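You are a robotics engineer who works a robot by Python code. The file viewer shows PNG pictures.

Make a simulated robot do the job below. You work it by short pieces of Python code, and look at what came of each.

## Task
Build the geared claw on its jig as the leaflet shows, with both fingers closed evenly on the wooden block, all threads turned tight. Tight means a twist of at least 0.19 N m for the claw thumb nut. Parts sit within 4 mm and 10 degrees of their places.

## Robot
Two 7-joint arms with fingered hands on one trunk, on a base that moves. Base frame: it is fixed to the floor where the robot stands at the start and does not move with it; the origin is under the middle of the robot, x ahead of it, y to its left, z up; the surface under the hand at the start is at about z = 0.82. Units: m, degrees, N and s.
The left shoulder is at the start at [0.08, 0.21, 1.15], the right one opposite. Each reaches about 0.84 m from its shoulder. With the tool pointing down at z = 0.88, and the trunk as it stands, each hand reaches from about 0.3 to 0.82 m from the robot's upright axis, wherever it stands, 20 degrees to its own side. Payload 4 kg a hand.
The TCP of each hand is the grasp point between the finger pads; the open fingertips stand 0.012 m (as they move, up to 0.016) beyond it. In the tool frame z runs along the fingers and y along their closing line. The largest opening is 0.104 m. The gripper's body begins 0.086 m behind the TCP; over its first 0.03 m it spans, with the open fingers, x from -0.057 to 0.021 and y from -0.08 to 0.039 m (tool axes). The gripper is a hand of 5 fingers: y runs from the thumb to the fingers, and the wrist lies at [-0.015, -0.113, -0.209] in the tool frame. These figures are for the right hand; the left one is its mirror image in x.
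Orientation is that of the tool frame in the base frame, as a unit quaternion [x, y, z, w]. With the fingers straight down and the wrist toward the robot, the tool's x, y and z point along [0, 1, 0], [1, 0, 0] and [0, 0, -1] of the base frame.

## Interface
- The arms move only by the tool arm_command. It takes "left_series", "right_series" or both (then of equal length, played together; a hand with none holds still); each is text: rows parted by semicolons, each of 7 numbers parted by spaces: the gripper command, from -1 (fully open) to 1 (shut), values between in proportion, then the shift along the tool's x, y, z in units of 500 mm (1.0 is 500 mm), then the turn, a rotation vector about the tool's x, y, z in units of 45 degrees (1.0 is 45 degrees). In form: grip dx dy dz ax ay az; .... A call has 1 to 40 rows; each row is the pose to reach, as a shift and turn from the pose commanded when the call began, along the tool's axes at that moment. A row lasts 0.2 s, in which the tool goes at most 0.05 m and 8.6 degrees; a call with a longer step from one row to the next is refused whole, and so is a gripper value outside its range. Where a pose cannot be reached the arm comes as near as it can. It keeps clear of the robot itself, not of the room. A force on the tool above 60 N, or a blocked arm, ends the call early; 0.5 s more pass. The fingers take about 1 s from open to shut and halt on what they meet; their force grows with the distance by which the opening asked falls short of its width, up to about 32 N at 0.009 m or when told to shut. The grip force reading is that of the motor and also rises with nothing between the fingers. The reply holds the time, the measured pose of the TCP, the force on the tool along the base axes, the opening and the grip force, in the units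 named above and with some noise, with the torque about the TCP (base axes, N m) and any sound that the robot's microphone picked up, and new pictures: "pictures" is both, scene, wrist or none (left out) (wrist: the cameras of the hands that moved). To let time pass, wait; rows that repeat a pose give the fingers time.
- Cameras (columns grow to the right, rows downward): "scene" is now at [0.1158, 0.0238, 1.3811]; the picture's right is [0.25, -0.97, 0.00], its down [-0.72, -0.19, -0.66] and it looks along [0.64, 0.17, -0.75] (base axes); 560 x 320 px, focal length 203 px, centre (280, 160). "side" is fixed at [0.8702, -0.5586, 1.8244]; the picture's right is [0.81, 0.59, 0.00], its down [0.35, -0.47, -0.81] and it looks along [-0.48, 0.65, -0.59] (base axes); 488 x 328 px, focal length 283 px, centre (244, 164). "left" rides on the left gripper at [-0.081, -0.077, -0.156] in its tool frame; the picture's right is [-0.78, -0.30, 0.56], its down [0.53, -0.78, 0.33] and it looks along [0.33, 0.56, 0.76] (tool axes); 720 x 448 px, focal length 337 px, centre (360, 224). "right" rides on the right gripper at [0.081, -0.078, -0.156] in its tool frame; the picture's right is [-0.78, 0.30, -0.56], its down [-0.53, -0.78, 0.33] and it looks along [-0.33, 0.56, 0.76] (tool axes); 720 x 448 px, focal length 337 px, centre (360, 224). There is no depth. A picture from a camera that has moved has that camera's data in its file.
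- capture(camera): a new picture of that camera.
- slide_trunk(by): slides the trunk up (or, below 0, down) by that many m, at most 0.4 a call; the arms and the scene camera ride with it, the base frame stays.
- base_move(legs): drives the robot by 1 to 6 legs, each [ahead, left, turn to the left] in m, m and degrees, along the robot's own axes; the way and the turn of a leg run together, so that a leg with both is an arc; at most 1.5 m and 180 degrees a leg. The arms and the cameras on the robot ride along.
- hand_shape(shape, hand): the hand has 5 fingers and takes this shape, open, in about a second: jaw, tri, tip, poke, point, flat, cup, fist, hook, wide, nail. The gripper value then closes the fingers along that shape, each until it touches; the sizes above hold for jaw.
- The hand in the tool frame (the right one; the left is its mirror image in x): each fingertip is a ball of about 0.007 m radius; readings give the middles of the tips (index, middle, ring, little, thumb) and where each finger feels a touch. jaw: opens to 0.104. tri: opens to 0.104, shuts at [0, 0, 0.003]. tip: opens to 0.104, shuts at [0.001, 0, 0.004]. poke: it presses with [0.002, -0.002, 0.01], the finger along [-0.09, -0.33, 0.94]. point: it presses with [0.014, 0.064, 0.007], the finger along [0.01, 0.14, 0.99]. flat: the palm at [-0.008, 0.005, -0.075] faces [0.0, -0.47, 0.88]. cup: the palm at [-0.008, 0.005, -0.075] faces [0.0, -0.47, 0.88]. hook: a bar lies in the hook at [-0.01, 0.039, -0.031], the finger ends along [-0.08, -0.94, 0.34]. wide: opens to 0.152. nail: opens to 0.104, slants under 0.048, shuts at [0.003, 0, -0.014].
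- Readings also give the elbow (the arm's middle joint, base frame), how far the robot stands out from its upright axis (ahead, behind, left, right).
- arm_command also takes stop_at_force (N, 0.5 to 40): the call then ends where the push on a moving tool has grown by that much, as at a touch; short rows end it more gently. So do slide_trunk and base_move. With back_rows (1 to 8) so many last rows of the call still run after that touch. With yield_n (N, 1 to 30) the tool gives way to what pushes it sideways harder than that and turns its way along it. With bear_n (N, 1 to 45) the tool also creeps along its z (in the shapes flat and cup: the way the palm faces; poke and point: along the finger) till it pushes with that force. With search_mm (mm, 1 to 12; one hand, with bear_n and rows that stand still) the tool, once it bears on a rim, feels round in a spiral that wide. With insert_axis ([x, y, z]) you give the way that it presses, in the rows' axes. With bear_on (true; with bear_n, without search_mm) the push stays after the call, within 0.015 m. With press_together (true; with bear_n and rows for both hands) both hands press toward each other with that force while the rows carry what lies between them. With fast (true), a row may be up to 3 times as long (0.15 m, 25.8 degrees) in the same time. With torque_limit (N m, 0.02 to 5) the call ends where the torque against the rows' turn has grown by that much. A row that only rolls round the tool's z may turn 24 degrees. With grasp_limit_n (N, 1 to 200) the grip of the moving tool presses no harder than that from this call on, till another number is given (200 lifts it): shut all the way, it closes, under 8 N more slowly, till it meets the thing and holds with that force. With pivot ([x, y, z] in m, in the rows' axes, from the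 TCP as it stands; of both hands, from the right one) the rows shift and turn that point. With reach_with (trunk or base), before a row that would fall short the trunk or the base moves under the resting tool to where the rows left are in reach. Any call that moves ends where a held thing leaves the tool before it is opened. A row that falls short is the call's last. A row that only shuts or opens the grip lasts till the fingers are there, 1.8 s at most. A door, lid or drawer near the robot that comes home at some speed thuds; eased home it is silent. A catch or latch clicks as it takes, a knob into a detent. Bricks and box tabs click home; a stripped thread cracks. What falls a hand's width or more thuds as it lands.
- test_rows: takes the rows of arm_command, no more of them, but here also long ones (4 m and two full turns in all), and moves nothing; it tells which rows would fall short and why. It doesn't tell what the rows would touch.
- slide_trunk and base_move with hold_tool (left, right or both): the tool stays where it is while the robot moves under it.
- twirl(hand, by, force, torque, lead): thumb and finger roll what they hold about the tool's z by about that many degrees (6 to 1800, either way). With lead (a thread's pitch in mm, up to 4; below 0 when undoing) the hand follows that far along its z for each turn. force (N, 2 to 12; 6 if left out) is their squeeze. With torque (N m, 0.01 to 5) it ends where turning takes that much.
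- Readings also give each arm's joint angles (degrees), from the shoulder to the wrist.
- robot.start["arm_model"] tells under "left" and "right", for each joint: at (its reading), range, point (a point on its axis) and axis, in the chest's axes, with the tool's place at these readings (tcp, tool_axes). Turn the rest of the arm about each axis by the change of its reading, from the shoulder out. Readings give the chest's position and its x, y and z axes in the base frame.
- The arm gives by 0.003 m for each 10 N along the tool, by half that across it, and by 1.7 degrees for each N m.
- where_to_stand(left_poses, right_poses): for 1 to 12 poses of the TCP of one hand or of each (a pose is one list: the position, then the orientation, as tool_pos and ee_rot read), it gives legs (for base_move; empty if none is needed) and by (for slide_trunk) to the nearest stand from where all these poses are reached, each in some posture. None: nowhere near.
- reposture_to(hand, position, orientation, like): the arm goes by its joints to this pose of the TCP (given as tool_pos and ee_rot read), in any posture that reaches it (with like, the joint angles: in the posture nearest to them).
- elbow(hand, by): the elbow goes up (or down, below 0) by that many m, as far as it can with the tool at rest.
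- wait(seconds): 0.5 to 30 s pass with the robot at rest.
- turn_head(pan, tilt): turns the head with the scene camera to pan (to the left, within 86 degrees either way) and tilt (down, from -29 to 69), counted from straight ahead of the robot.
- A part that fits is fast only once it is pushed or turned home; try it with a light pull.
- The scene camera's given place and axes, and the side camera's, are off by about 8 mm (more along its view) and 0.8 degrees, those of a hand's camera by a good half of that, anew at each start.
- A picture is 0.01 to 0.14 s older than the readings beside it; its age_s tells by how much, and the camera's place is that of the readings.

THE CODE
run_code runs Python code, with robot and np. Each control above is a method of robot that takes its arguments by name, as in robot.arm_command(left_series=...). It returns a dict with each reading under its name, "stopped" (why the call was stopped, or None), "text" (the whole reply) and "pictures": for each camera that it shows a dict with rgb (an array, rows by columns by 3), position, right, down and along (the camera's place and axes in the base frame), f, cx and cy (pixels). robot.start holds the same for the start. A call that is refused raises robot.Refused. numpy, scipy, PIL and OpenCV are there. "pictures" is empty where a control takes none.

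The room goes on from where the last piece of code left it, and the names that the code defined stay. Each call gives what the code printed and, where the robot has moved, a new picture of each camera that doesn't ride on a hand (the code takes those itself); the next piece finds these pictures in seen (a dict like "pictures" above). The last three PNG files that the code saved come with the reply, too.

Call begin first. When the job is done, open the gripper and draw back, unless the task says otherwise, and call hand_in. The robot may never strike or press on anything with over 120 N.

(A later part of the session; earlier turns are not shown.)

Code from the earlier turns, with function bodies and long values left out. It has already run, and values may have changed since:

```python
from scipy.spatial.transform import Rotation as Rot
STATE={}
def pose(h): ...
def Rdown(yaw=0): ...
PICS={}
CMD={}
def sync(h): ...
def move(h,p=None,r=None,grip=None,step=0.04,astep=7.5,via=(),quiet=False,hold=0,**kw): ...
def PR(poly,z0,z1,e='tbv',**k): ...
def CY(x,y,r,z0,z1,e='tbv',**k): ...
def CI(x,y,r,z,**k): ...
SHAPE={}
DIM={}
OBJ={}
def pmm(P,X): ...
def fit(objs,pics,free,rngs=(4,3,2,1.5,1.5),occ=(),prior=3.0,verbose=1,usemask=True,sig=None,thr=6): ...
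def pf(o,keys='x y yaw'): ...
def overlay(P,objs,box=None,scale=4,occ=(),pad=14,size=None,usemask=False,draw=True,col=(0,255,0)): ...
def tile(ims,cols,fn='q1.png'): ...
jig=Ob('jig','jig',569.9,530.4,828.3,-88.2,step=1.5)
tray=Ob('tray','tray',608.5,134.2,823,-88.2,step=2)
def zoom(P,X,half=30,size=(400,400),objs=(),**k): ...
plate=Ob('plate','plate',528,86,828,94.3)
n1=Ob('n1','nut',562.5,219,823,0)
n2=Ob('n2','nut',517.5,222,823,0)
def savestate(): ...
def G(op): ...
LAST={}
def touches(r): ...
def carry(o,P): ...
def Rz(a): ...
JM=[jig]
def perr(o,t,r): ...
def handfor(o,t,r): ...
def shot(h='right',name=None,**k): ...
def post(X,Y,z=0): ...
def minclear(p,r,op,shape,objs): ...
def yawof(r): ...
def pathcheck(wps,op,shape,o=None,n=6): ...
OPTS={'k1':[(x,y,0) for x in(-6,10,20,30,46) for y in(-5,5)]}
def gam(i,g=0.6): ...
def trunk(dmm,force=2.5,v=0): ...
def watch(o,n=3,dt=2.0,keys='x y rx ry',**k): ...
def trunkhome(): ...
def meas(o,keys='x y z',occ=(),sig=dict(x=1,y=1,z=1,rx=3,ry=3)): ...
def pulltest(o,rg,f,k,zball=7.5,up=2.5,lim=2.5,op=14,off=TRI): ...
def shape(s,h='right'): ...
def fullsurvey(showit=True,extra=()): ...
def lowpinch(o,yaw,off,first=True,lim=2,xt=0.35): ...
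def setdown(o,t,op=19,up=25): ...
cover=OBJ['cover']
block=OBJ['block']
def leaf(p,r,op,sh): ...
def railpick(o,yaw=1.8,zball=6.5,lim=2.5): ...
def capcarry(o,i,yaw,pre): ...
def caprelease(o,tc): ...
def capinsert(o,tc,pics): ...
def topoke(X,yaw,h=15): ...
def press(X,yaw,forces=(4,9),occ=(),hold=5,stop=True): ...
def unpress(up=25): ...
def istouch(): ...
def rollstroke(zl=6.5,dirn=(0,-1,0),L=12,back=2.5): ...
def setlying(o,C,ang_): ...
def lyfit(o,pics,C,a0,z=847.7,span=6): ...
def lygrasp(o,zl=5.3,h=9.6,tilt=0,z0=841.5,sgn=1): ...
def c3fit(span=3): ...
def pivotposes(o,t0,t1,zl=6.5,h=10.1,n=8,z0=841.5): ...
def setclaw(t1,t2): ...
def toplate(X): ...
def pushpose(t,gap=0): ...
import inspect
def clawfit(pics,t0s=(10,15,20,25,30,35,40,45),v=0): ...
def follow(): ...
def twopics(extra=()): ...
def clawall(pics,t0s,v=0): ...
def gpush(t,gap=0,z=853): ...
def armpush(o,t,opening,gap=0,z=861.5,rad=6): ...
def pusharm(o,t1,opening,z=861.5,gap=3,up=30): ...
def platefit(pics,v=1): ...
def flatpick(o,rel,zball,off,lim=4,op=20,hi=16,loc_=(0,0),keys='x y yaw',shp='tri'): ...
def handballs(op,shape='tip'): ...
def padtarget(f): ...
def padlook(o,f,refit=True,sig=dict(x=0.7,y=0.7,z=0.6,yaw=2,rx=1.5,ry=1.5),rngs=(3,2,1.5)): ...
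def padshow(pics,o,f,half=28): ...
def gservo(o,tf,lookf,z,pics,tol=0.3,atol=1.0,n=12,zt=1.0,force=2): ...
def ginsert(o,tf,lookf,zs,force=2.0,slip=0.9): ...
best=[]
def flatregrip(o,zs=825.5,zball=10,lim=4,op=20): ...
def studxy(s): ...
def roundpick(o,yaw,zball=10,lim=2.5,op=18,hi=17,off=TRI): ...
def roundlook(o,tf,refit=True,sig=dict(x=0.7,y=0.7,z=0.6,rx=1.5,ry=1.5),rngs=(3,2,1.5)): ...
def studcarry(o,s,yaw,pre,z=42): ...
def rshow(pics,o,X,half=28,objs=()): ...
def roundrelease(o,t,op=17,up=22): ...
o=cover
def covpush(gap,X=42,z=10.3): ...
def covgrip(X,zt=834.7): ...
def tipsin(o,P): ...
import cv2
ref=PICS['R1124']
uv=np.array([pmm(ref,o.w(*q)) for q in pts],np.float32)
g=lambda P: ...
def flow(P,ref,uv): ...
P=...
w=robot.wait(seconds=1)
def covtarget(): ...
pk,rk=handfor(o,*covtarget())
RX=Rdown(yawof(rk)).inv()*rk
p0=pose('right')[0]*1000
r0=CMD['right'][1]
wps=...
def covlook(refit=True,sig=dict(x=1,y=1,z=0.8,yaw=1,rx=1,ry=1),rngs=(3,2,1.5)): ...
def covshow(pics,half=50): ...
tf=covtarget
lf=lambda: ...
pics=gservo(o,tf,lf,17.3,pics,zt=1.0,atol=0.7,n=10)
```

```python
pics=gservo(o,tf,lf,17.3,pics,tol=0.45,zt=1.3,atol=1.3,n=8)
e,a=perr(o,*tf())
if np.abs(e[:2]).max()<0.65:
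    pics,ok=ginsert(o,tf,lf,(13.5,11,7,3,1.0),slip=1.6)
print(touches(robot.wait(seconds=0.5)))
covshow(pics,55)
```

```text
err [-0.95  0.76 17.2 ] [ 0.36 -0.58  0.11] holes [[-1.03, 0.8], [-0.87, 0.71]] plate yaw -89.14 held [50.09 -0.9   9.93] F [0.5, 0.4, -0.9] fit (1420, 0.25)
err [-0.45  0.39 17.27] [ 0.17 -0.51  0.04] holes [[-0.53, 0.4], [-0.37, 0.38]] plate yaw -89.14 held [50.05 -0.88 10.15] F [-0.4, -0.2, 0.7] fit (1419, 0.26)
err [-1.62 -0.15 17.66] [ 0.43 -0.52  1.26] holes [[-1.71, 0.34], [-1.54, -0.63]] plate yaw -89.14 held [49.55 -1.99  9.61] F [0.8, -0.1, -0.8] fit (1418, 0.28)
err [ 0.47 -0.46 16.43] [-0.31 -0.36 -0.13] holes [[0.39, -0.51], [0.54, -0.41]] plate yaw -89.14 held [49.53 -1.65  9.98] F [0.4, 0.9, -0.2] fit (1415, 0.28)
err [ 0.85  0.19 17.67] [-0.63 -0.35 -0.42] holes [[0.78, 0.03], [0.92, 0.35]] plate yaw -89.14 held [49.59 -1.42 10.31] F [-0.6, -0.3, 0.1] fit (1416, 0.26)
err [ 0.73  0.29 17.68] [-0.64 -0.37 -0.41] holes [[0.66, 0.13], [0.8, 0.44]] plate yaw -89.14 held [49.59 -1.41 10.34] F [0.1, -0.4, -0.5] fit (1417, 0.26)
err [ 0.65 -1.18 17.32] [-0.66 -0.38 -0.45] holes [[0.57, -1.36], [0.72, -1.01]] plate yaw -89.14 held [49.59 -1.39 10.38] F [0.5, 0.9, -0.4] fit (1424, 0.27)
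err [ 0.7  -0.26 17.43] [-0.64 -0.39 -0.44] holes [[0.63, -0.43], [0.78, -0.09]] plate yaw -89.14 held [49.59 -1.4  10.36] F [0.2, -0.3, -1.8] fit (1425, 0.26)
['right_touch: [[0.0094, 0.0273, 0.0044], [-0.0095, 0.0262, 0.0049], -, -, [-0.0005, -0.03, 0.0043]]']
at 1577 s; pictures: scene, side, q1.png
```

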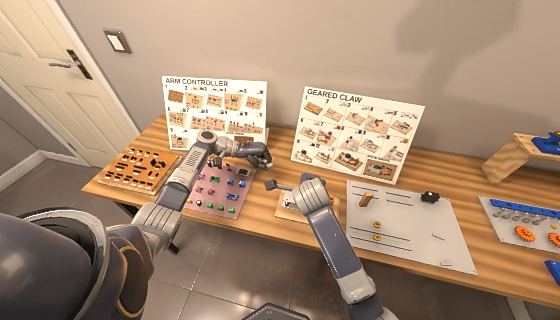

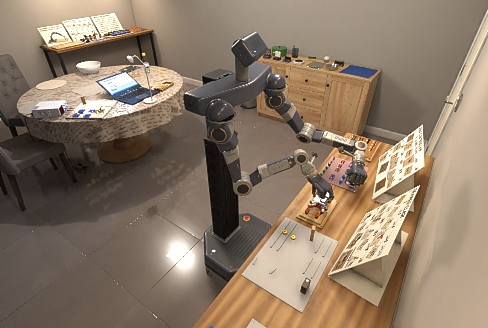

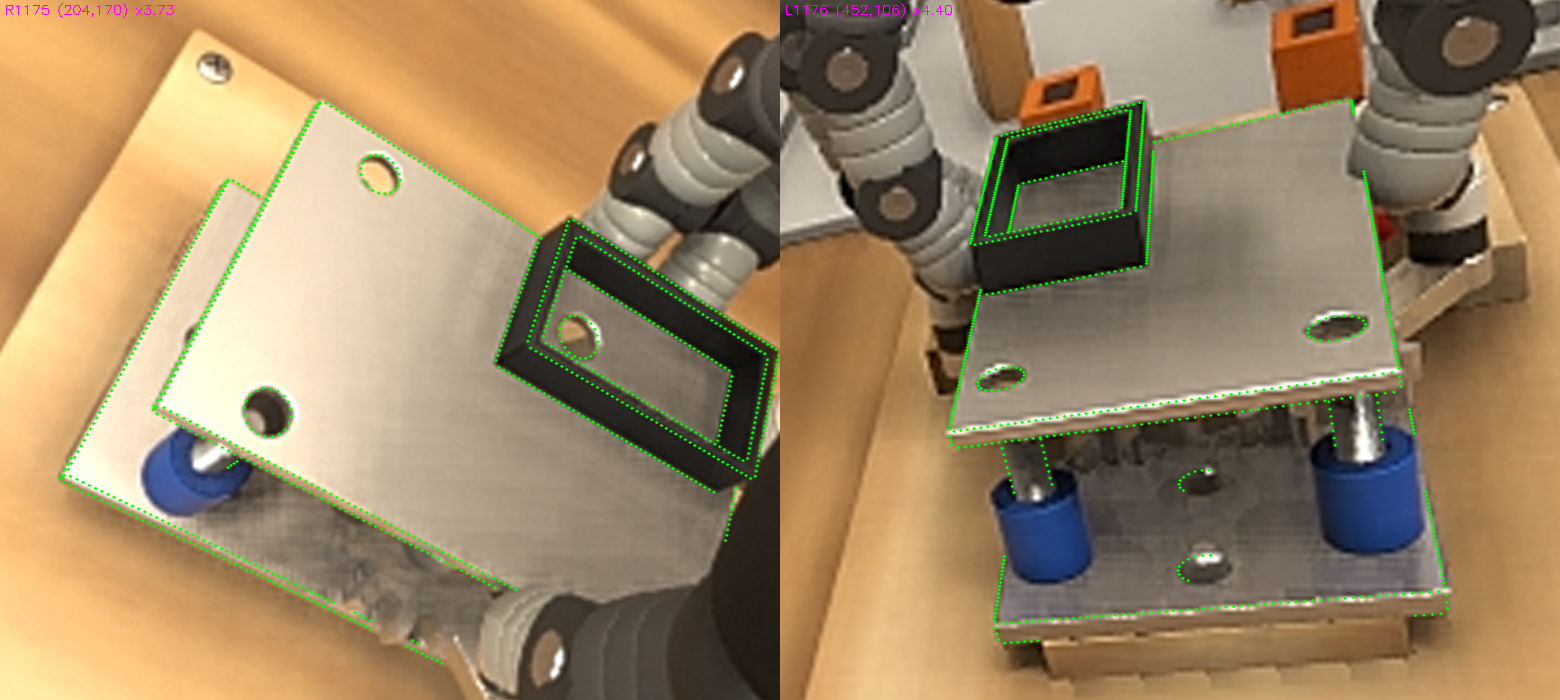

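```python
def holeerr(): return max(np.linalg.norm((cover.w(0,s*22.1,0)-studxy(s))[:2]) for s in(1,-1))
for i in range(6):
    if holeerr()<0.52: break
    t,rT=tf();e,a=perr(o,t,rT)
    move('right',CMD['right'][0]-np.r_[e[:2]*0.6,0]/1000,hold=1,quiet=True);pics=lf()
print(holeerr())
if holeerr()<0.9:
    pics,ok=ginsert(o,tf,lf,(14,12,10,7,3,1.0),slip=1.6)
print(touches(robot.wait(seconds=0.5)))
covshow(pics,55)
```

```text
err [-0.06 -0.59 17.75] [-0.64 -0.33 -0.41] holes [[-0.14, -0.75], [0.01, -0.44]] plate yaw -89.14 held [49.61 -1.41 10.3 ] F [0.3, -0.8, -0.3] fit (1430, 0.25)
err [-0.03 -0.17 17.91] [-0.63 -0.32 -0.43] holes [[-0.1, -0.34], [0.04, -0.0]] plate yaw -89.14 held [49.61 -1.42 10.29] F [-0.4, -0.3, 0.0] fit (1430, 0.25)
0.34102871867231743
[] F [0.8, 0.5, -0.5]
err [ 0.36 -0.42 14.73] [-0.55 -0.26 -0.42] holes [[0.28, -0.58], [0.43, -0.26]] plate yaw -89.14 held [49.6  -1.44 10.18] F [0.8, 0.5, -0.5] fit (1400, 0.28)
[] F [-1.8, -0.2, -0.1]
err [ 0.48  0.4  12.43] [-0.4  -0.19 -0.62] holes [[0.4, 0.17], [0.55, 0.64]] plate yaw -89.14 held [49.74 -1.14 10.03] F [-1.8, -0.2, -0.1] fit (1412, 0.28)
[] F [0.1, 0.9, -0.4]
err [ 0.51  0.42 10.05] [ 0.02 -0.22 -0.72] holes [[0.43, 0.14], [0.58, 0.7]] plate yaw -89.14 held [49.81 -1.06  9.77] F [0.1, 0.9, -0.4] fit (1353, 0.26)
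[] F [0.5, 0.8, -1.6]
err [0.32 0.17 6.45] [-0.7  -0.07 -0.52] holes [[0.25, -0.03], [0.39, 0.37]] plate yaw -89.14 held [49.71 -1.29 10.32] F [0.5, 0.8, -1.6] fit (1351, 0.25)
[] F [0.5, 1.3, -0.7]
err [ 0.26 -0.14  3.64] [-0.46  0.06 -0.35] holes [[0.19, -0.28], [0.33, -0.0]] plate yaw -89.14 held [49.67 -1.46 10.02] F [0.5, 1.3, -0.7] fit (1340, 0.29)
[] F [0.8, 1.3, -0.5]
err [-0.38 -0.13  0.79] [-0.08  0.03 -0.16] holes [[-0.46, -0.19], [-0.31, -0.06]] plate yaw -89.14 held [49.71 -1.51  9.88] F [0.8, 1.3, -0.5] fit (1349, 0.25)
['right_touch: [[0.0087, 0.0276, 0.0054], [-0.0086, 0.0266, 0.0053], -, -, [0.0008, -0.0297, 0.003]]']
at 1583 s; pictures: scene, side, q1.png
```

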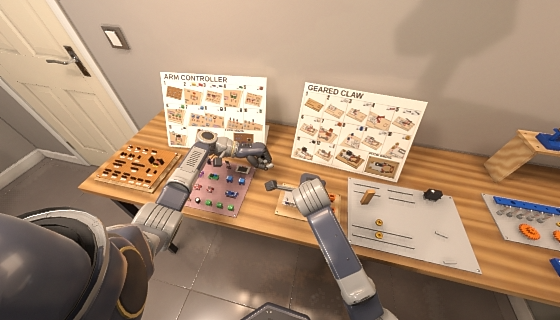

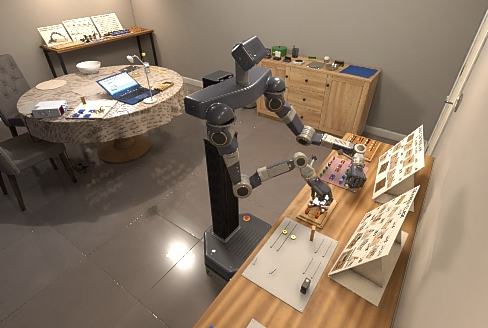

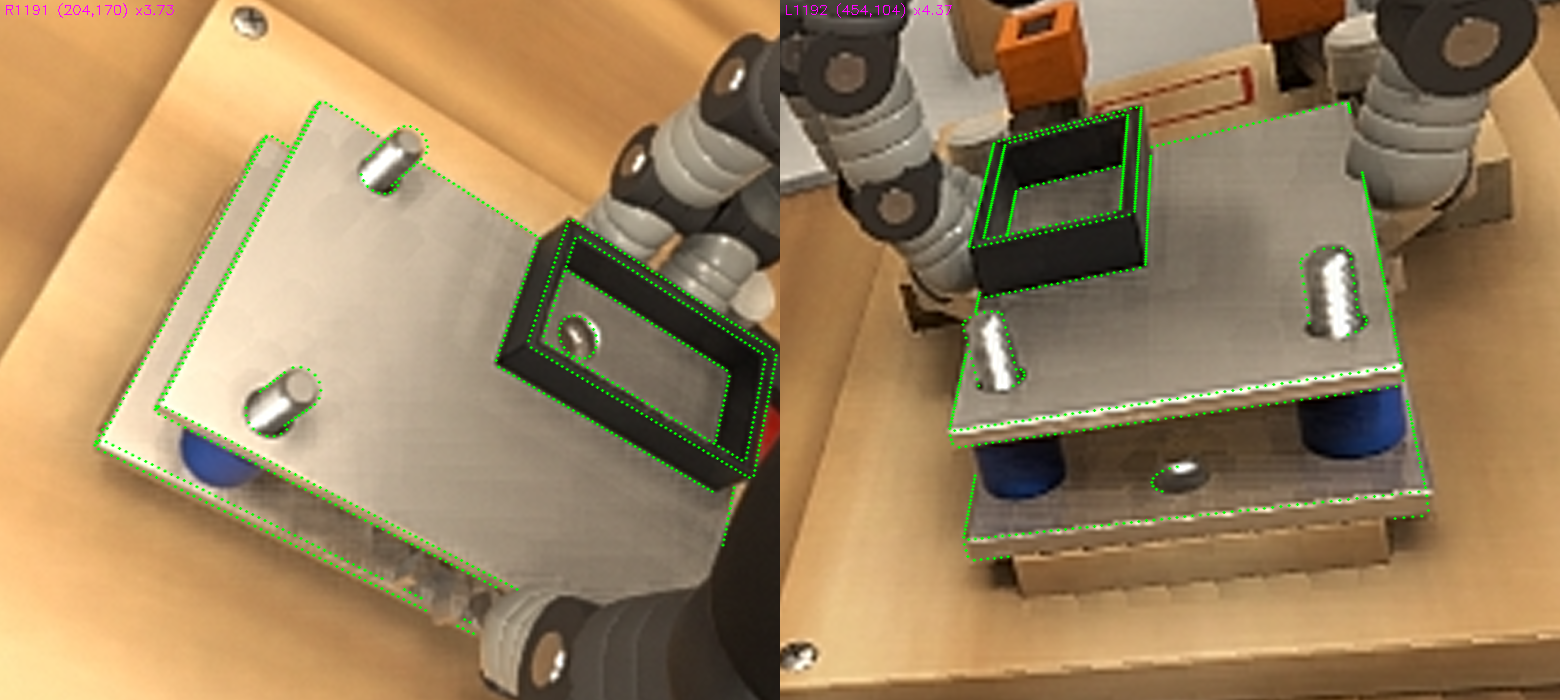

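```python
r=trunk(-1.2,2.0,1);pics=lf()
r=move('right',grip=G(62),hold=2,quiet=True);print(touches(r));print(trunkhome())
move('right',CMD['right'][0]+[0,0,0.02],step=0.006,hold=1,quiet=True)
JM.append(cover)
pics=meas(cover,'x y z yaw rx ry',sig=dict(x=1,y=1,z=1,yaw=1,rx=2,ry=2));print(np.round(perr(cover,*covtarget()),2));savestate()
tile([zoom(Q,cover.w(40,0,0),75,(780,700),objs=[cover],occ=JM,usemask=True) for Q in pics],2)
```

```text
[] F [-0.2, 0.5, -0.8]
err [-0.36 -0.13  0.67] [ 0.77  0.07 -0.06] holes [[-0.44, -0.16], [-0.29, -0.11]] plate yaw -89.14 held [49.86 -1.6   9.01] F [-0.2, 0.5, -0.8] fit (1350, 0.27)
[]
19.000000000000018
n=1414 med=0.26 | cover.x=570.09(0.04) cover.y=524.19(0.05) cover.z=856.10(0.06) cover.yaw=-89.01(0.05) cover.rx=0.74(0.07) cover.ry=-0.09(0.13)
[[-0.64 -0.16  0.  ]
 [ 0.74 -0.09  0.13]]
at 1588 s; pictures: scene, side, q1.png
```

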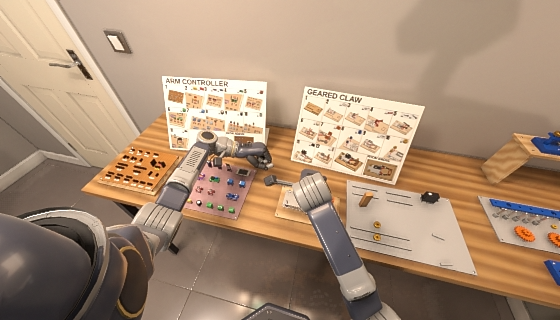

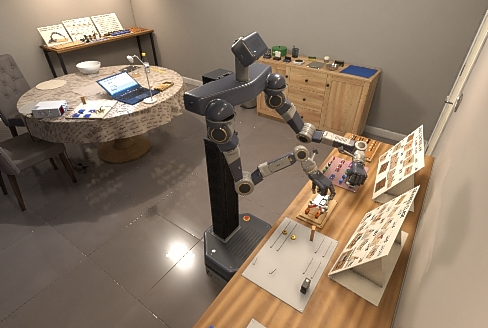

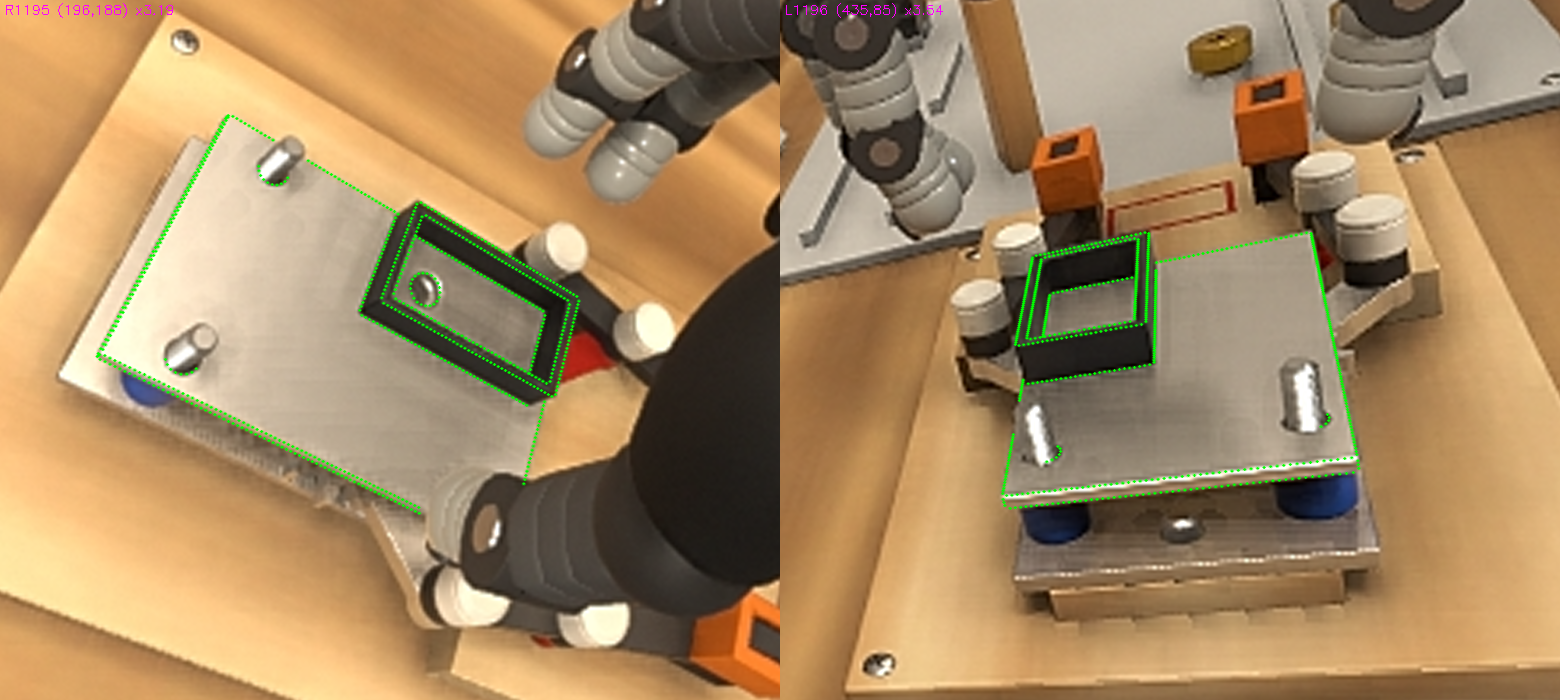

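```python
ims=[]
for n,q in(('R1116',n1),('R1116',n2),('R1087',n2),('L1196',n1),('L1114',n2),('R1092',n1)):
    try: ims.append(zoom(n,q.w(0,0,6),18,(390,350),objs=[]))
    except Exception as e: print(n,e)
ims.append(overlay(PICS['p10'],[],(555,40,655,150),size=(390,350)))
ims.append(overlay(PICS['pf'],[],(0,0,719,447),size=(390,350)))
tile(ims,4)
best=[]
for k,Pp in PICS.items():
    if 'position' not in Pp: continue
    for q in(n1,n2):
        X=q.w(0,0,6);dv=X-Pp['position']*1000;dist=np.linalg.norm(dv);uv_=pmm(Pp,X)
        if dv@Pp['along']>0 and 20<uv_[0]<700 and 20<uv_[1]<428 and dist<330: best.append((round(np.degrees(np.arcsin(-dv[2]/dist))),round(dist),k,q.name,np.round(uv_).tolist()))
print(sorted(best)[:25])
```

```text
Traceback (most recent call last):
  File "code284", line 6, in <module>
    ims.append(overlay(PICS['p10'],[],(555,40,655,150),size=(390,350)))
               ~~~~~~~^^^^^^^^^^^^^^^^^^^^^^^^^^^^^^^^^^^^^^^^^^^^^^^^
KeyError: 'name'
at 1588 s; pictures: none, as the robot has not moved
```

```python
cr=lambda k,b:cv2.resize(PICS[k]['rgb'][b[1]:b[3],b[0]:b[2]],(390,350),interpolation=cv2.INTER_CUBIC)
ims=ims[:6]+[cr('p10',(550,45,660,145)),cr('p9',(445,240,535,320))]
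tile(ims,4)
best=[]
for k,Pp in PICS.items():
    if 'position' not in Pp: continue
    for q in(n1,n2):
        X=q.w(0,0,6);dv=X-Pp['position']*1000;dist=np.linalg.norm(dv);uv_=pmm(Pp,X)
        if dv@Pp['along']>0 and 20<uv_[0]<700 and 20<uv_[1]<428 and dist<400: best.append((round(np.degrees(np.arcsin(-dv[2]/dist))),round(dist),k,q.name,np.round(uv_).tolist()))
print(sorted(best)[:25])
```

```text
[(14, 216, 'R233', 'n1', [383.0, 150.0]), (16, 183, 'R233', 'n2', [373.0, 95.0]), (27, 358, 'R116', 'n2', [492.0, 360.0]), (27, 364, 'R116', 'n1', [482.0, 312.0]), (27, 373, 'R923', 'n1', [552.0, 404.0]), (27, 374, 'R921', 'n1', [551.0, 404.0]), (28, 326, 'R900', 'n1', [512.0, 354.0]), (28, 376, 'R917', 'n1', [545.0, 405.0]), (28, 376, 'R919', 'n1', [546.0, 407.0]), (28, 376, 'R920', 'n1', [545.0, 407.0]), (28, 377, 'R918', 'n1', [545.0, 405.0]), (29, 315, 'R901', 'n1', [512.0, 363.0]), (29, 317, 'R908', 'n1', [511.0, 361.0]), (29, 325, 'R907', 'n1', [510.0, 354.0]), (29, 336, 'R946', 'n1', [541.0, 423.0]), (29, 373, 'R152', 'n1', [446.0, 176.0]), (29, 382, 'R152', 'n2', [470.0, 210.0]), (30, 305, 'R912', 'n1', [514.0, 383.0]), (30, 310, 'R910', 'n1', [513.0, 374.0]), (30, 345, 'R411', 'n1', [520.0, 400.0]), (30, 345, 'R413', 'n1', [520.0, 400.0]), (30, 384, 'R925', 'n1', [533.0, 410.0]), (30, 385, 'R916', 'n1', [535.0, 412.0]), (31, 294, 'R901', 'n2', [524.0, 421.0]), (31, 302, 'R907', 'n2', [522.0, 409.0])]
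at 1588 s; pictures: q1.png
```

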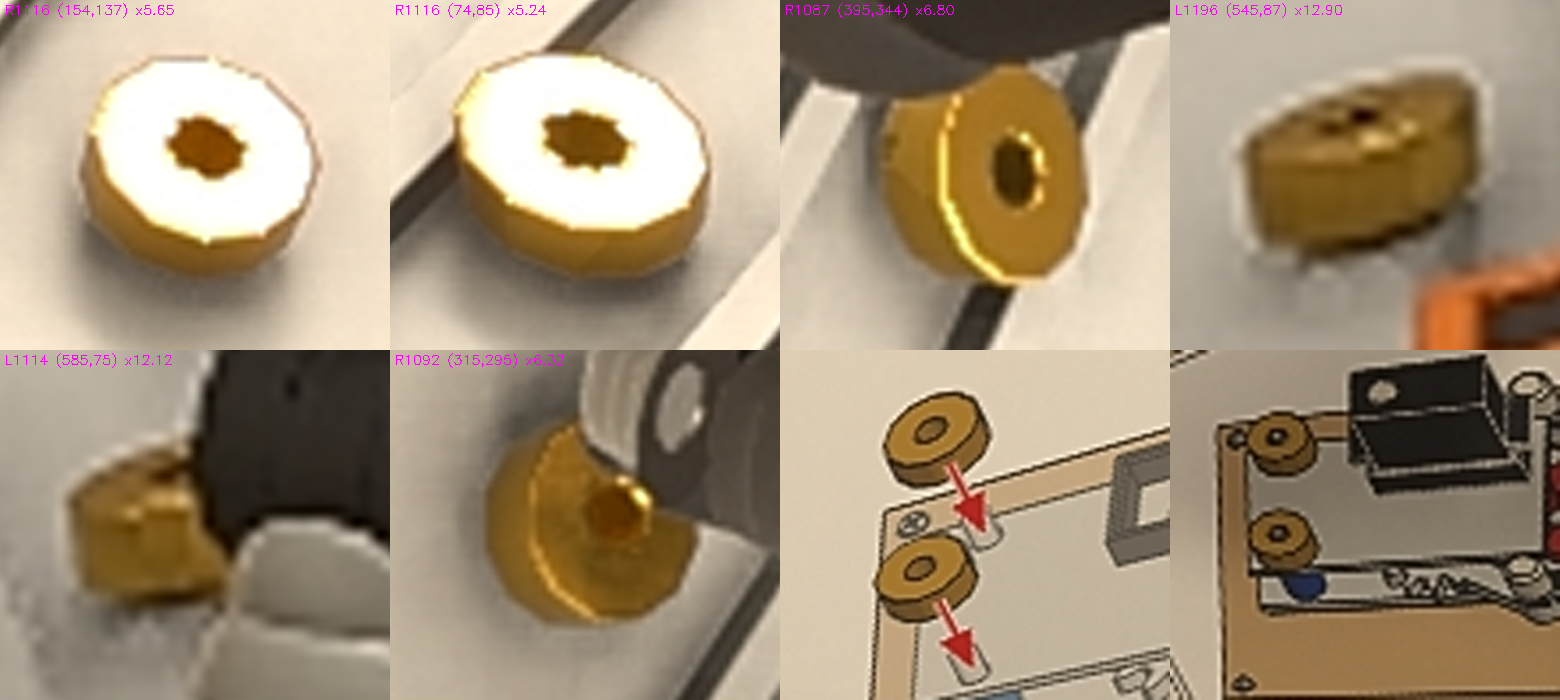

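```python
tile([gam(zoom('R233',q.w(0,0,6),16,(520,440),objs=[]),0.7) if False else zoom('R233',q.w(0,0,6),16,(520,440),objs=ob) for q,ob in((n1,[]),(n2,[]),(n1,[n1]))]+[zoom(n,n1.w(0,0,6),16,(520,440),objs=[]) for n in('R900','R901','R908')],3)
```

```text
at 1588 s; pictures: q1.png
```

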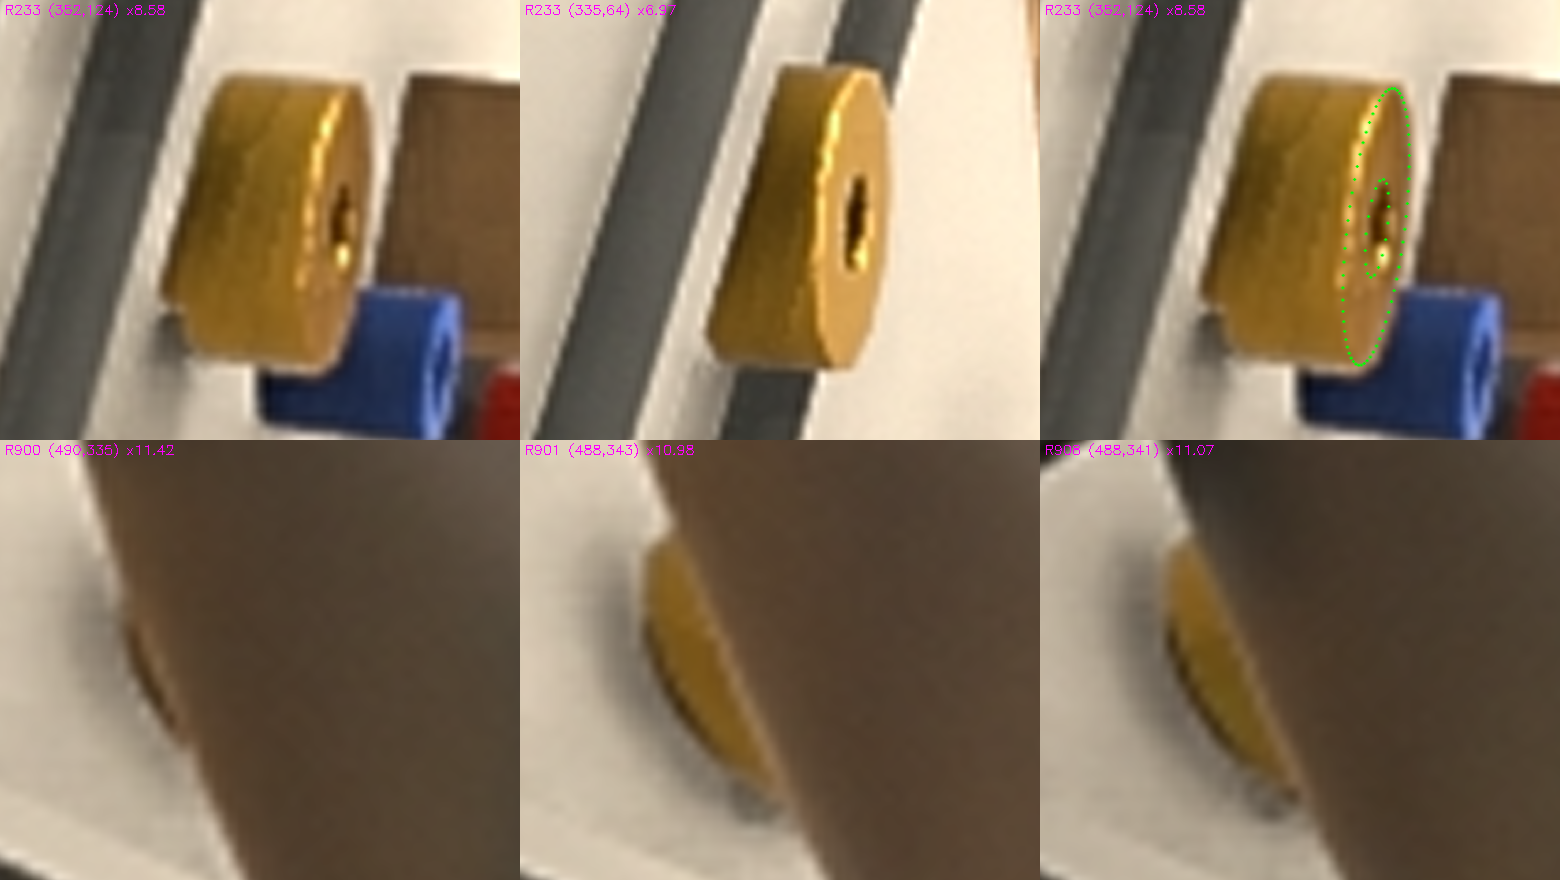

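```python
C=type(n1);print([k for k in vars(C)],vars(n1).keys())
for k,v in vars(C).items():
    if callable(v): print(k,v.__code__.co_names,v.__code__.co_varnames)
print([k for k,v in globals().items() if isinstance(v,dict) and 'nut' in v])
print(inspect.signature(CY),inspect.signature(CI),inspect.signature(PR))
```

```text
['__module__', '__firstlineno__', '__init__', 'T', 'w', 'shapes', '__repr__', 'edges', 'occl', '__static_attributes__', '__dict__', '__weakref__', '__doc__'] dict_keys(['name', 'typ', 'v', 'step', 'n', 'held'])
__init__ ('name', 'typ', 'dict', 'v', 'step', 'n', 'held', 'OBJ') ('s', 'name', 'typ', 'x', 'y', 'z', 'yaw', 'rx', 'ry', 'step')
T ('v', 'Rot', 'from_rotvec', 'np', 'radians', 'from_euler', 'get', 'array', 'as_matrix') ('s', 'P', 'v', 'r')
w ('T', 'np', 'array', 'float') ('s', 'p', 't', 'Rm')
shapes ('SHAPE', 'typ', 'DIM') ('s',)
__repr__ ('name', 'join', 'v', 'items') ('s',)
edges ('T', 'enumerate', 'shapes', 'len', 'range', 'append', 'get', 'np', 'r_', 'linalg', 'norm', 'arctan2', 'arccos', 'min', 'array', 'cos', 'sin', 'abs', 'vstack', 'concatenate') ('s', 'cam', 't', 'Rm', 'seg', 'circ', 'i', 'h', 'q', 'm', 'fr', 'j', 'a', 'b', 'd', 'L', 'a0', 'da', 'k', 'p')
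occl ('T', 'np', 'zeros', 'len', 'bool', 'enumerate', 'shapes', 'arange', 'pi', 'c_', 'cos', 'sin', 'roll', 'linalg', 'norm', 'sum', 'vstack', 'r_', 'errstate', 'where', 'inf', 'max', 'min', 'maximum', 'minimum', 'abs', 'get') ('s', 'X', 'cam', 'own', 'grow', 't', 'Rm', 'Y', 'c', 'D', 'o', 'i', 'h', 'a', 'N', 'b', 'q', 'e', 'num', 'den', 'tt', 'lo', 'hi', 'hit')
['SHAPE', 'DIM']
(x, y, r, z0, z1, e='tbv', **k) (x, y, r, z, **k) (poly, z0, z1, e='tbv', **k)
at 1588 s; pictures: none, as the robot has not moved
```

```python
DIM['nut'].update(r=10.1,z0=3.7,cr=6.2,ir=3.3)
def nutshape(d):
    a=np.radians(15+30*np.arange(12))
    return [PR(np.c_[d['r']*np.cos(a),d['r']*np.sin(a)],d['z0'],d['h'],'tb'),CI(0,0,d['ir'],d['h']),CY(0,0,d['cr'],0,d['z0'],'b')]
SHAPE['nut']=nutshape
o=n1;sync('right');rg=Rdown(80)
others=[q for q in OBJ.values() if q not in(o,tray)]
for yw in (-90,-60,-30,0,30,60,90):
    rg=Rdown(yw);pg=o.w(0,0,9.8)-rg.apply([0,1.5,3.6]);print(yw,minclear(pg,rg,24,'tri',others),minclear(pg,rg,24,'tri',[tray]),minclear(pg+[0,0,25],rg,24,'tri',[block]))
rg=Rdown(-60);pg=o.w(0,0,9.8)-rg.apply([0,1.5,3.6])
wps=[(pose('right')[0]*1000,CMD['right'][1]),([560,420,915],Rdown(0)),([545,320,915],Rdown(-20)),([545,235,900],Rdown(-50)),(pg+[0,0,35],rg)]
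pathcheck(wps,40,'tri')
for j,(p,r_) in enumerate(wps[1:]): move('right',np.array(p)/1000,r_,step=0.025 if j<3 else 0.012,quiet=True,hold=1 if j==3 else 0,grip=G(40) if j==0 else G(25))
P=shot(occ=[n1,n2],verbose=0)
views=[P,PICS['R1116'],PICS['R1087'],PICS['R233']]
for q in(n1,n2):
    best=None;sv=dict(q.v)
    for y0 in (0,7.5,15,22.5):
        q.v.update(sv);q.v['yaw']=y0;res=fit([q],views[:3],pf(q,'x y yaw'),thr=3,rngs=(2,1.5,1.5),verbose=0,sig=dict(yaw=8),occ=[block,tray])
        print(q.name,y0,round(q.v['yaw'],1),res[0],round(float(res[1]),3))
tile([zoom(V,q.w(0,0,6),16,(390,380),objs=[q]) for q in(n1,n2) for V in views],4)
```

```text
-90 (np.float64(24.8), 'n2:middle') (np.float64(0.4), 'tray:inail') (np.float64(47.3), 'block:thumb')
-60 (np.float64(19.3), 'n2:thumb') (np.float64(0.4), 'tray:inail') (np.float64(57.3), 'block:index')
-30 (np.float64(7.8), 'n2:thumb') (np.float64(-2.5), 'tray:tnail') (np.float64(42.2), 'block:index')
0 (np.float64(3.3), 'n2:thumb') (np.float64(-4.3), 'tray:tnail') (np.float64(27.7), 'block:index')
30 (np.float64(10.2), 'n2:thumb') (np.float64(-3.2), 'tray:tnail') (np.float64(27.3), 'block:middle')
60 (np.float64(22.3), 'n2:thumb') (np.float64(0.4), 'tray:inail') (np.float64(26.8), 'block:ring')
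90 (np.float64(14.0), 'block:little') (np.float64(0.4), 'tray:inail') (np.float64(17.4), 'block:little')
[560 420 915] 0 hand (np.float64(24.1), 'cover:mnail') part (99, '')
[545 320 915] -20 hand (np.float64(33.5), 'd1:mnail') part (99, '')
[545 235 900] -50 hand (np.float64(33.4), 'block:index') part (99, '')
[561. 221. 874.] -60 hand (np.float64(29.4), 'tray:tnail') part (99, '')
n1 0 3.9 216 0.364
n1 7.5 12.0 206 0.305
n1 15 13.1 206 0.3
n1 22.5 17.5 216 0.367
n2 0 6.8 160 0.326
n2 7.5 9.9 165 0.306
n2 15 10.8 164 0.307
n2 22.5 17.9 165 0.356
at 1593 s; pictures: scene, side, q1.png
```

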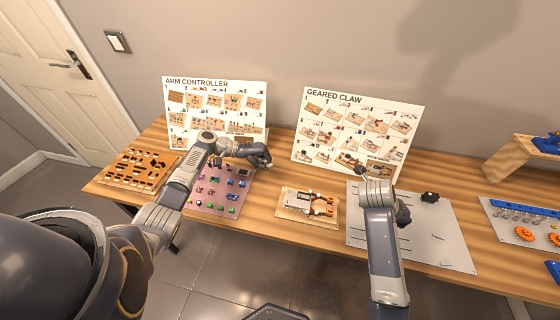

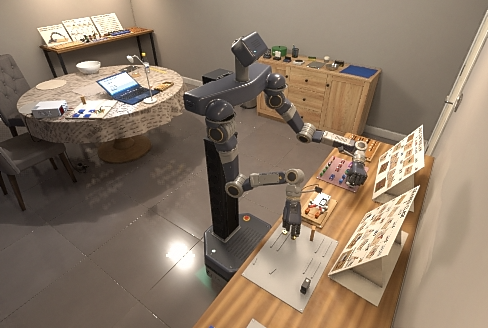

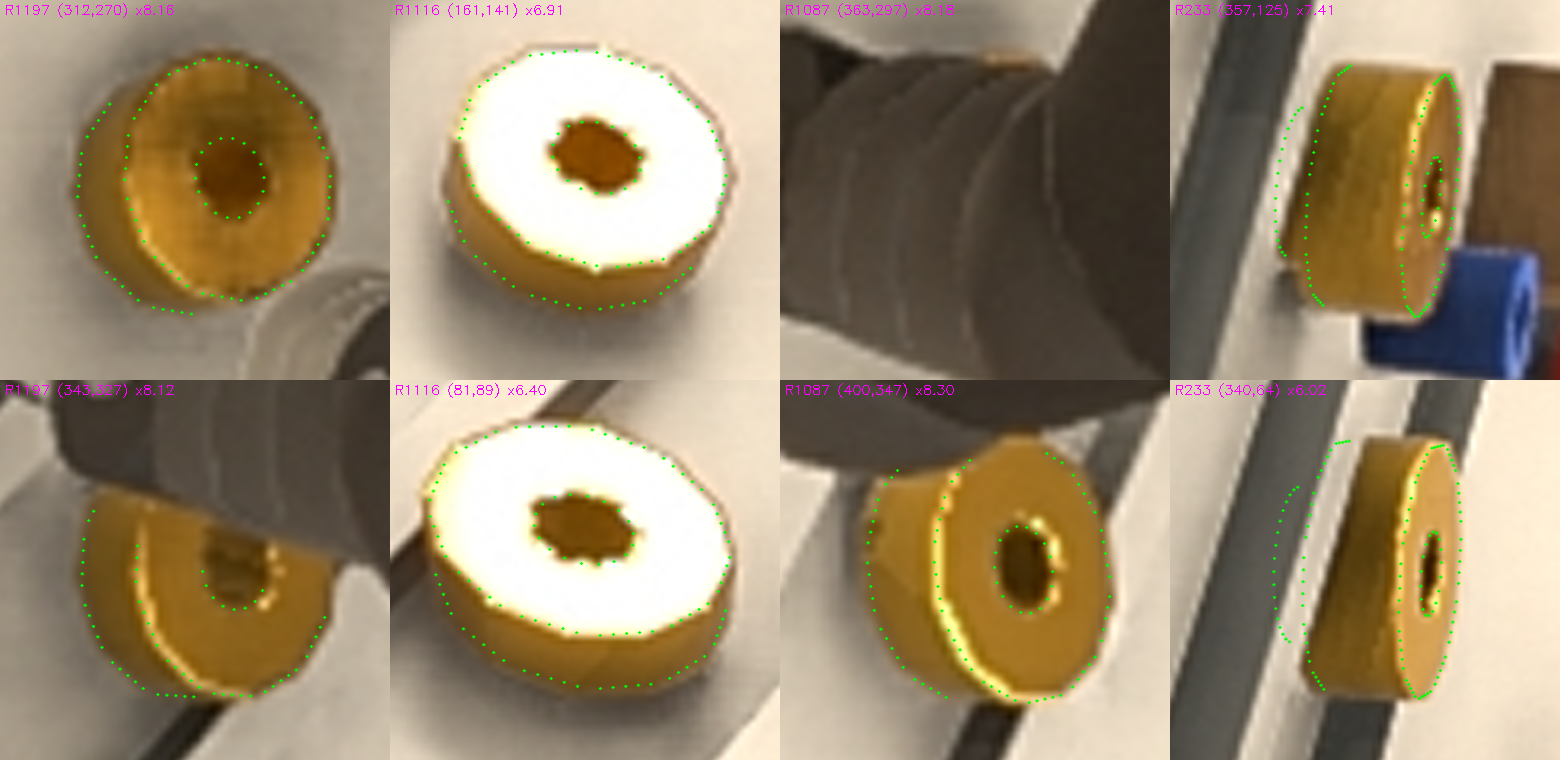

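```python
from scipy.ndimage import map_coordinates
def topview(P,q,z,R_=13,s=16):
    xs=np.arange(-R_,R_,1/s);Xg,Yg=np.meshgrid(xs,-xs);W=np.c_[Xg.ravel()+q.v['x'],Yg.ravel()+q.v['y'],np.full(Xg.size,q.v['z']+z)]
    uv=pmm(P,W);return np.dstack([map_coordinates(P['rgb'][:,:,c].astype(float),[uv[:,1],uv[:,0]],order=3).reshape(Xg.shape) for c in range(3)]).clip(0,255).astype(np.uint8)
fit([n1,n2],views,pf(n1,'x y')+pf(n2,'x y')+[('nut',k) for k in('r','h','z0','ir')],thr=3,rngs=(2,1.5,1.5),occ=[block,tray])
ims=[topview(V,q,DIM['nut']['h']) for q in(n1,n2) for V in (views[0],views[1],views[2],PICS['R1092'])]
tile([cv2.resize(i,(390,390)) for i in ims],4)
```

```text
n=564 med=0.31 | n1.x=561.83(0.06) n1.y=220.01(0.06) n2.x=517.23(0.06) n2.y=223.15(0.06) nut.r=10.24(0.04) nut.h=11.80(0.05) nut.z0=2.85(0.10) nut.ir=3.30(0.07)
at 1593 s; pictures: q1.png
```

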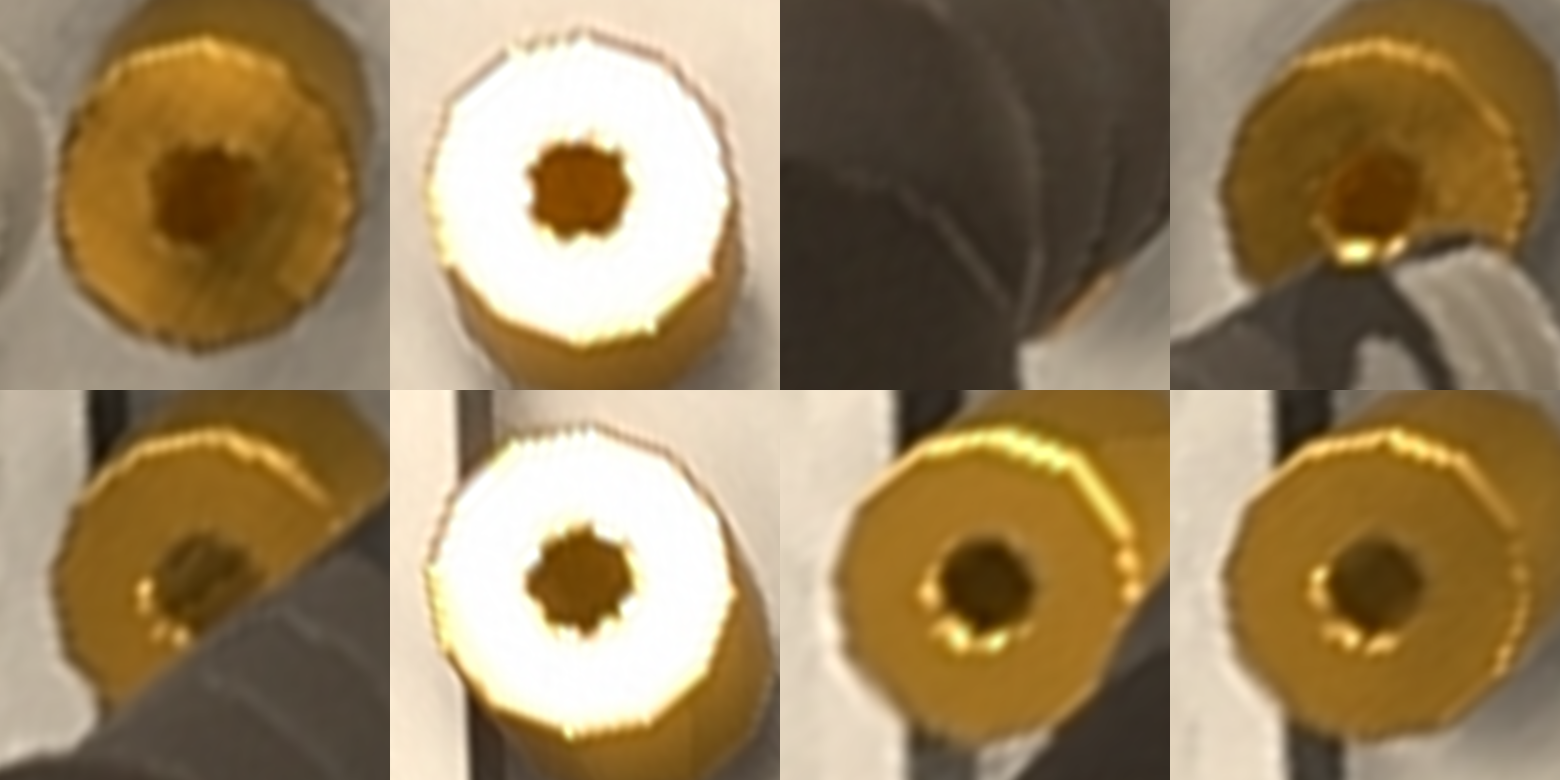

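```python
n1.v['yaw']=12.5;n2.v['yaw']=10.8;o=n1
NUT=np.array([-0.2,1.4,3.6])
rg=Rdown(-77.5);pg=o.w(0,0,9.8)-rg.apply(NUT)
print(minclear(pg,rg,25,'tri',others),minclear(pg,rg,25,'tri',[tray]))
move('right',(pg+[0,0,22])/1000,rg,step=0.01,hold=1,quiet=True)
P=roundpick(o,-77.5,zball=9.8,lim=4,op=25,hi=15,off=NUT)
P=watch(o,2,1.5,keys='x y z rx ry')
tile([zoom(P,o.w(0,0,7),25,(700,640),objs=[o],usemask=True)],1)
```

```text
(np.float64(26.1), 'n2:thumb') (np.float64(0.4), 'tray:inail')
servo2 5 err [-0.16 -0.13 -0.05] [-0.11  0.19  0.13] F [0.2, -0.7, 0.9]
[] F [-0.4, -0.5, -0.1]
before pinch [-0.49  1.64 13.46] []
R t=1602 p=[0.5622 0.2203 0.8387] yaw=-77.5 z=[-0.006 -0.001 -1.   ] F=[-0.9, 1.0, 0.0] T=[0.03, -0.02, 0.0] op=0.0123 gf=3.0
[[9.4, 13.0, 3.7], [-8.5, 16.1, 4.1], [0.3, -14.5, 3.5]] ['right_touch: [[0.0064, 0.0092, 0.0041], [-0.0068, 0.0096, 0.0042], -, -, [-0.0018, -0.0094, 0.0039]]']
loc R1205: edges 1463 (0.11) pts 0 (0.00) tool=[561.97 221.68 838.66] sd=[0.02 0.04 0.05] | -meas [-0.2  1.4 -0. ] [-0.09 -0.16  0.11] | -cmd [ 0.9  1.  -0.8] [-0.22  0.19  0.2 ]
n=78 med=0.32 | n1.x=561.44(0.12) n1.y=219.10(0.15)
in hand [-1.04  2.38 13.46] x-axis angle 0.12 tilt [-0.2   0.08]
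0.0123 3.0 in hand [-0.5   1.7  13.24] x-axis angle 0.13 tilt [-0.43  2.1 ]
['right_touch: [[0.0074, 0.0089, 0.0043], [-0.0069, 0.0104, 0.0045], -, -, [-0.0013, -0.0086, 0.0041]]']
0.0123 2.9 in hand [-0.36  1.48 13.01] x-axis angle 0.13 tilt [-0.39  2.66]
0.0123 3.6 in hand [-0.23  1.38 12.78] x-axis angle 0.13 tilt [-0.47  2.61]
at 1607 s; pictures: scene, side, q1.png
```

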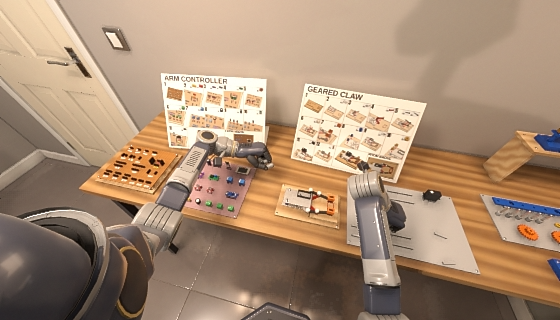

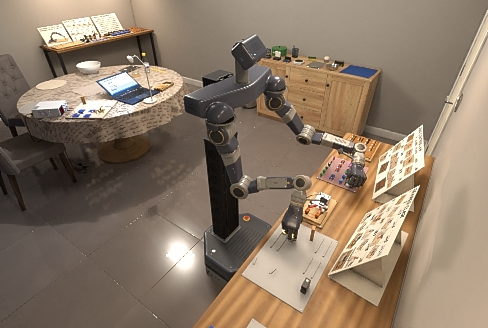

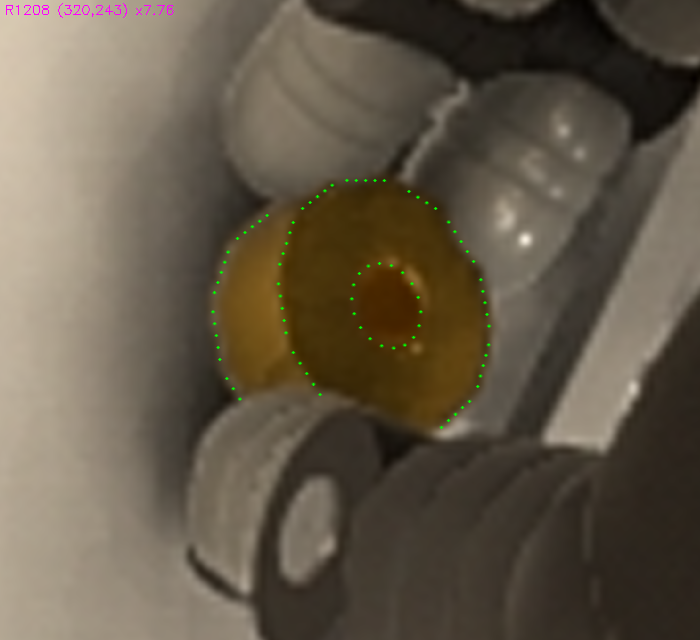

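```python
o.held=(np.array([-0.55,1.75,13.4]),o.held[1])
OPTS['n1']=OPTS['n2']=[(10.2*np.cos(a),10.2*np.sin(a),2.8) for a in np.arange(0,6.28,0.785)]+[(0,0,0)]
print(trunkhome());sync('right')
def nutseat(s):
    X=studxy(s);X[2]=859.1;return X
tf=lambda:(nutseat(1),Rz(o.v['yaw']));lf=lambda:roundlook(o,tf)
def nutcarry(o,s,yaw,pre,z=24):
    rg=Rdown(yaw);pk=nutseat(s)-rg.apply(o.held[0])
    p0=pose('right')[0]*1000;r0=CMD['right'][1]
    wps=[(p0,r0),([p0[0],p0[1],878],r0)]+pre+[([548,335,905],rg),([pk[0]-10,pk[1]-60,908],rg),(pk+[0,0,z],rg)]
    pathcheck(wps,16,'tri',o)
    for j,(p,r) in enumerate(wps[1:]):
        res=move('right',np.array(p)/1000,r,step=0.008 if j==0 else 0.016,astep=5,quiet=True,hold=1 if j==len(wps)-2 else 0);print(STATE['right_opening'],end=' ')
nutcarry(o,1,8,[([545,225,890],Rdown(-35)),([540,275,898],Rdown(0))])
pics=roundlook(o,tf,rngs=(4,3,2,1.5));platefit(pics);pics=lf()
pics=gservo(o,tf,lf,18,pics,tol=1.0,atol=1.3,n=2)
pics=gservo(o,tf,lf,15,pics,zt=1.2,atol=1.3,n=12)
rshow(pics,o,nutseat(1)+[0,0,14],30,objs=[cover])
```

```text
11.00000000000001
[563. 220. 878.] -77 hand (np.float64(15.6), 'tray:inail') part (np.float64(15.4), 'tray')
[545 225 890] -35 hand (np.float64(36.7), 'tray:mnail') part (np.float64(38.0), 'tray')
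[540 275 898] 0 hand (np.float64(40.3), 'block:index') part (np.float64(43.5), 'n2')
[548 335 905] 8 hand (np.float64(30.8), 'd2:inail') part (np.float64(34.3), 'd2')
[581. 465. 908.] 8 hand (np.float64(24.4), 'd2:tnail') part (np.float64(24.5), 'd2')
[591. 525. 896.] 8 hand (np.float64(17.9), 'plate:inail') part (np.float64(12.6), 'plate')
0.0123 0.0123 0.0123 0.0123 0.0124 0.0124 err [-0.97  0.14 25.37] [-0.7  1.3  0. ] held [-0.78  1.97 13.55] F [0.2, 0.7, -0.3] fit (187, 0.36)
n=529 med=0.32 | plate.x=570.24(0.05) plate.y=530.48(0.05) plate.yaw=-88.92(0.09)
err [-0.53 -0.1  25.43] [-0.9  0.9 -0. ] held [-0.8   2.02 13.47] F [0.2, 0.7, -0.3] fit (189, 0.37)
err [ 1.03 -0.8  17.16] [-0.7 -0.1 -0. ] held [-0.83  2.07 13.29] F [-0.3, 0.4, -0.7] fit (183, 0.28)
err [ 0.07 -0.3  18.36] [-0.5 -0.2 -0. ] held [-0.83  2.11 13.36] F [0.5, 0.0, -0.9] fit (183, 0.32)
err [ 0.68  0.34 15.12] [-0.5 -0.1  0. ] held [-0.8   2.14 13.27] F [0.6, 0.1, -0.4] fit (185, 0.3)
err [ 0.9  -0.08 15.  ] [-0.6 -0.2  0. ] held [-0.79  2.08 13.25] F [-0.4, 0.2, -0.3] fit (184, 0.3)
err [-1.14  0.08 15.21] [-0.6 -0.4  0. ] held [-0.84  2.13 13.34] F [0.3, 0.2, -0.5] fit (186, 0.32)
err [ 0.32  0.52 15.74] [-0.4 -0.5 -0. ] held [-0.76  2.14 13.24] F [1.3, -0.7, -0.8] fit (184, 0.29)
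err [-0.78 -0.02 15.08] [-0.7 -0.4  0. ] held [-0.81  2.13 13.23] F [1.0, -1.0, 0.1] fit (186, 0.32)
err [-0.54 -0.35 15.17] [-0.4 -0.5  0. ] held [-0.79  2.15 13.26] F [-0.3, 0.5, -1.0] fit (186, 0.32)
err [ 0.76  0.47 14.37] [-0.4 -0.7  0. ] held [-0.83  2.29 13.32] F [0.0, 0.0, -0.3] fit (185, 0.32)
err [ 0.06  0.16 14.62] [-0.4 -0.8  0. ] held [-0.8   2.25 13.26] F [0.6, 0.6, -0.6] fit (189, 0.34)
at 1626 s; pictures: scene, side, q1.png
```

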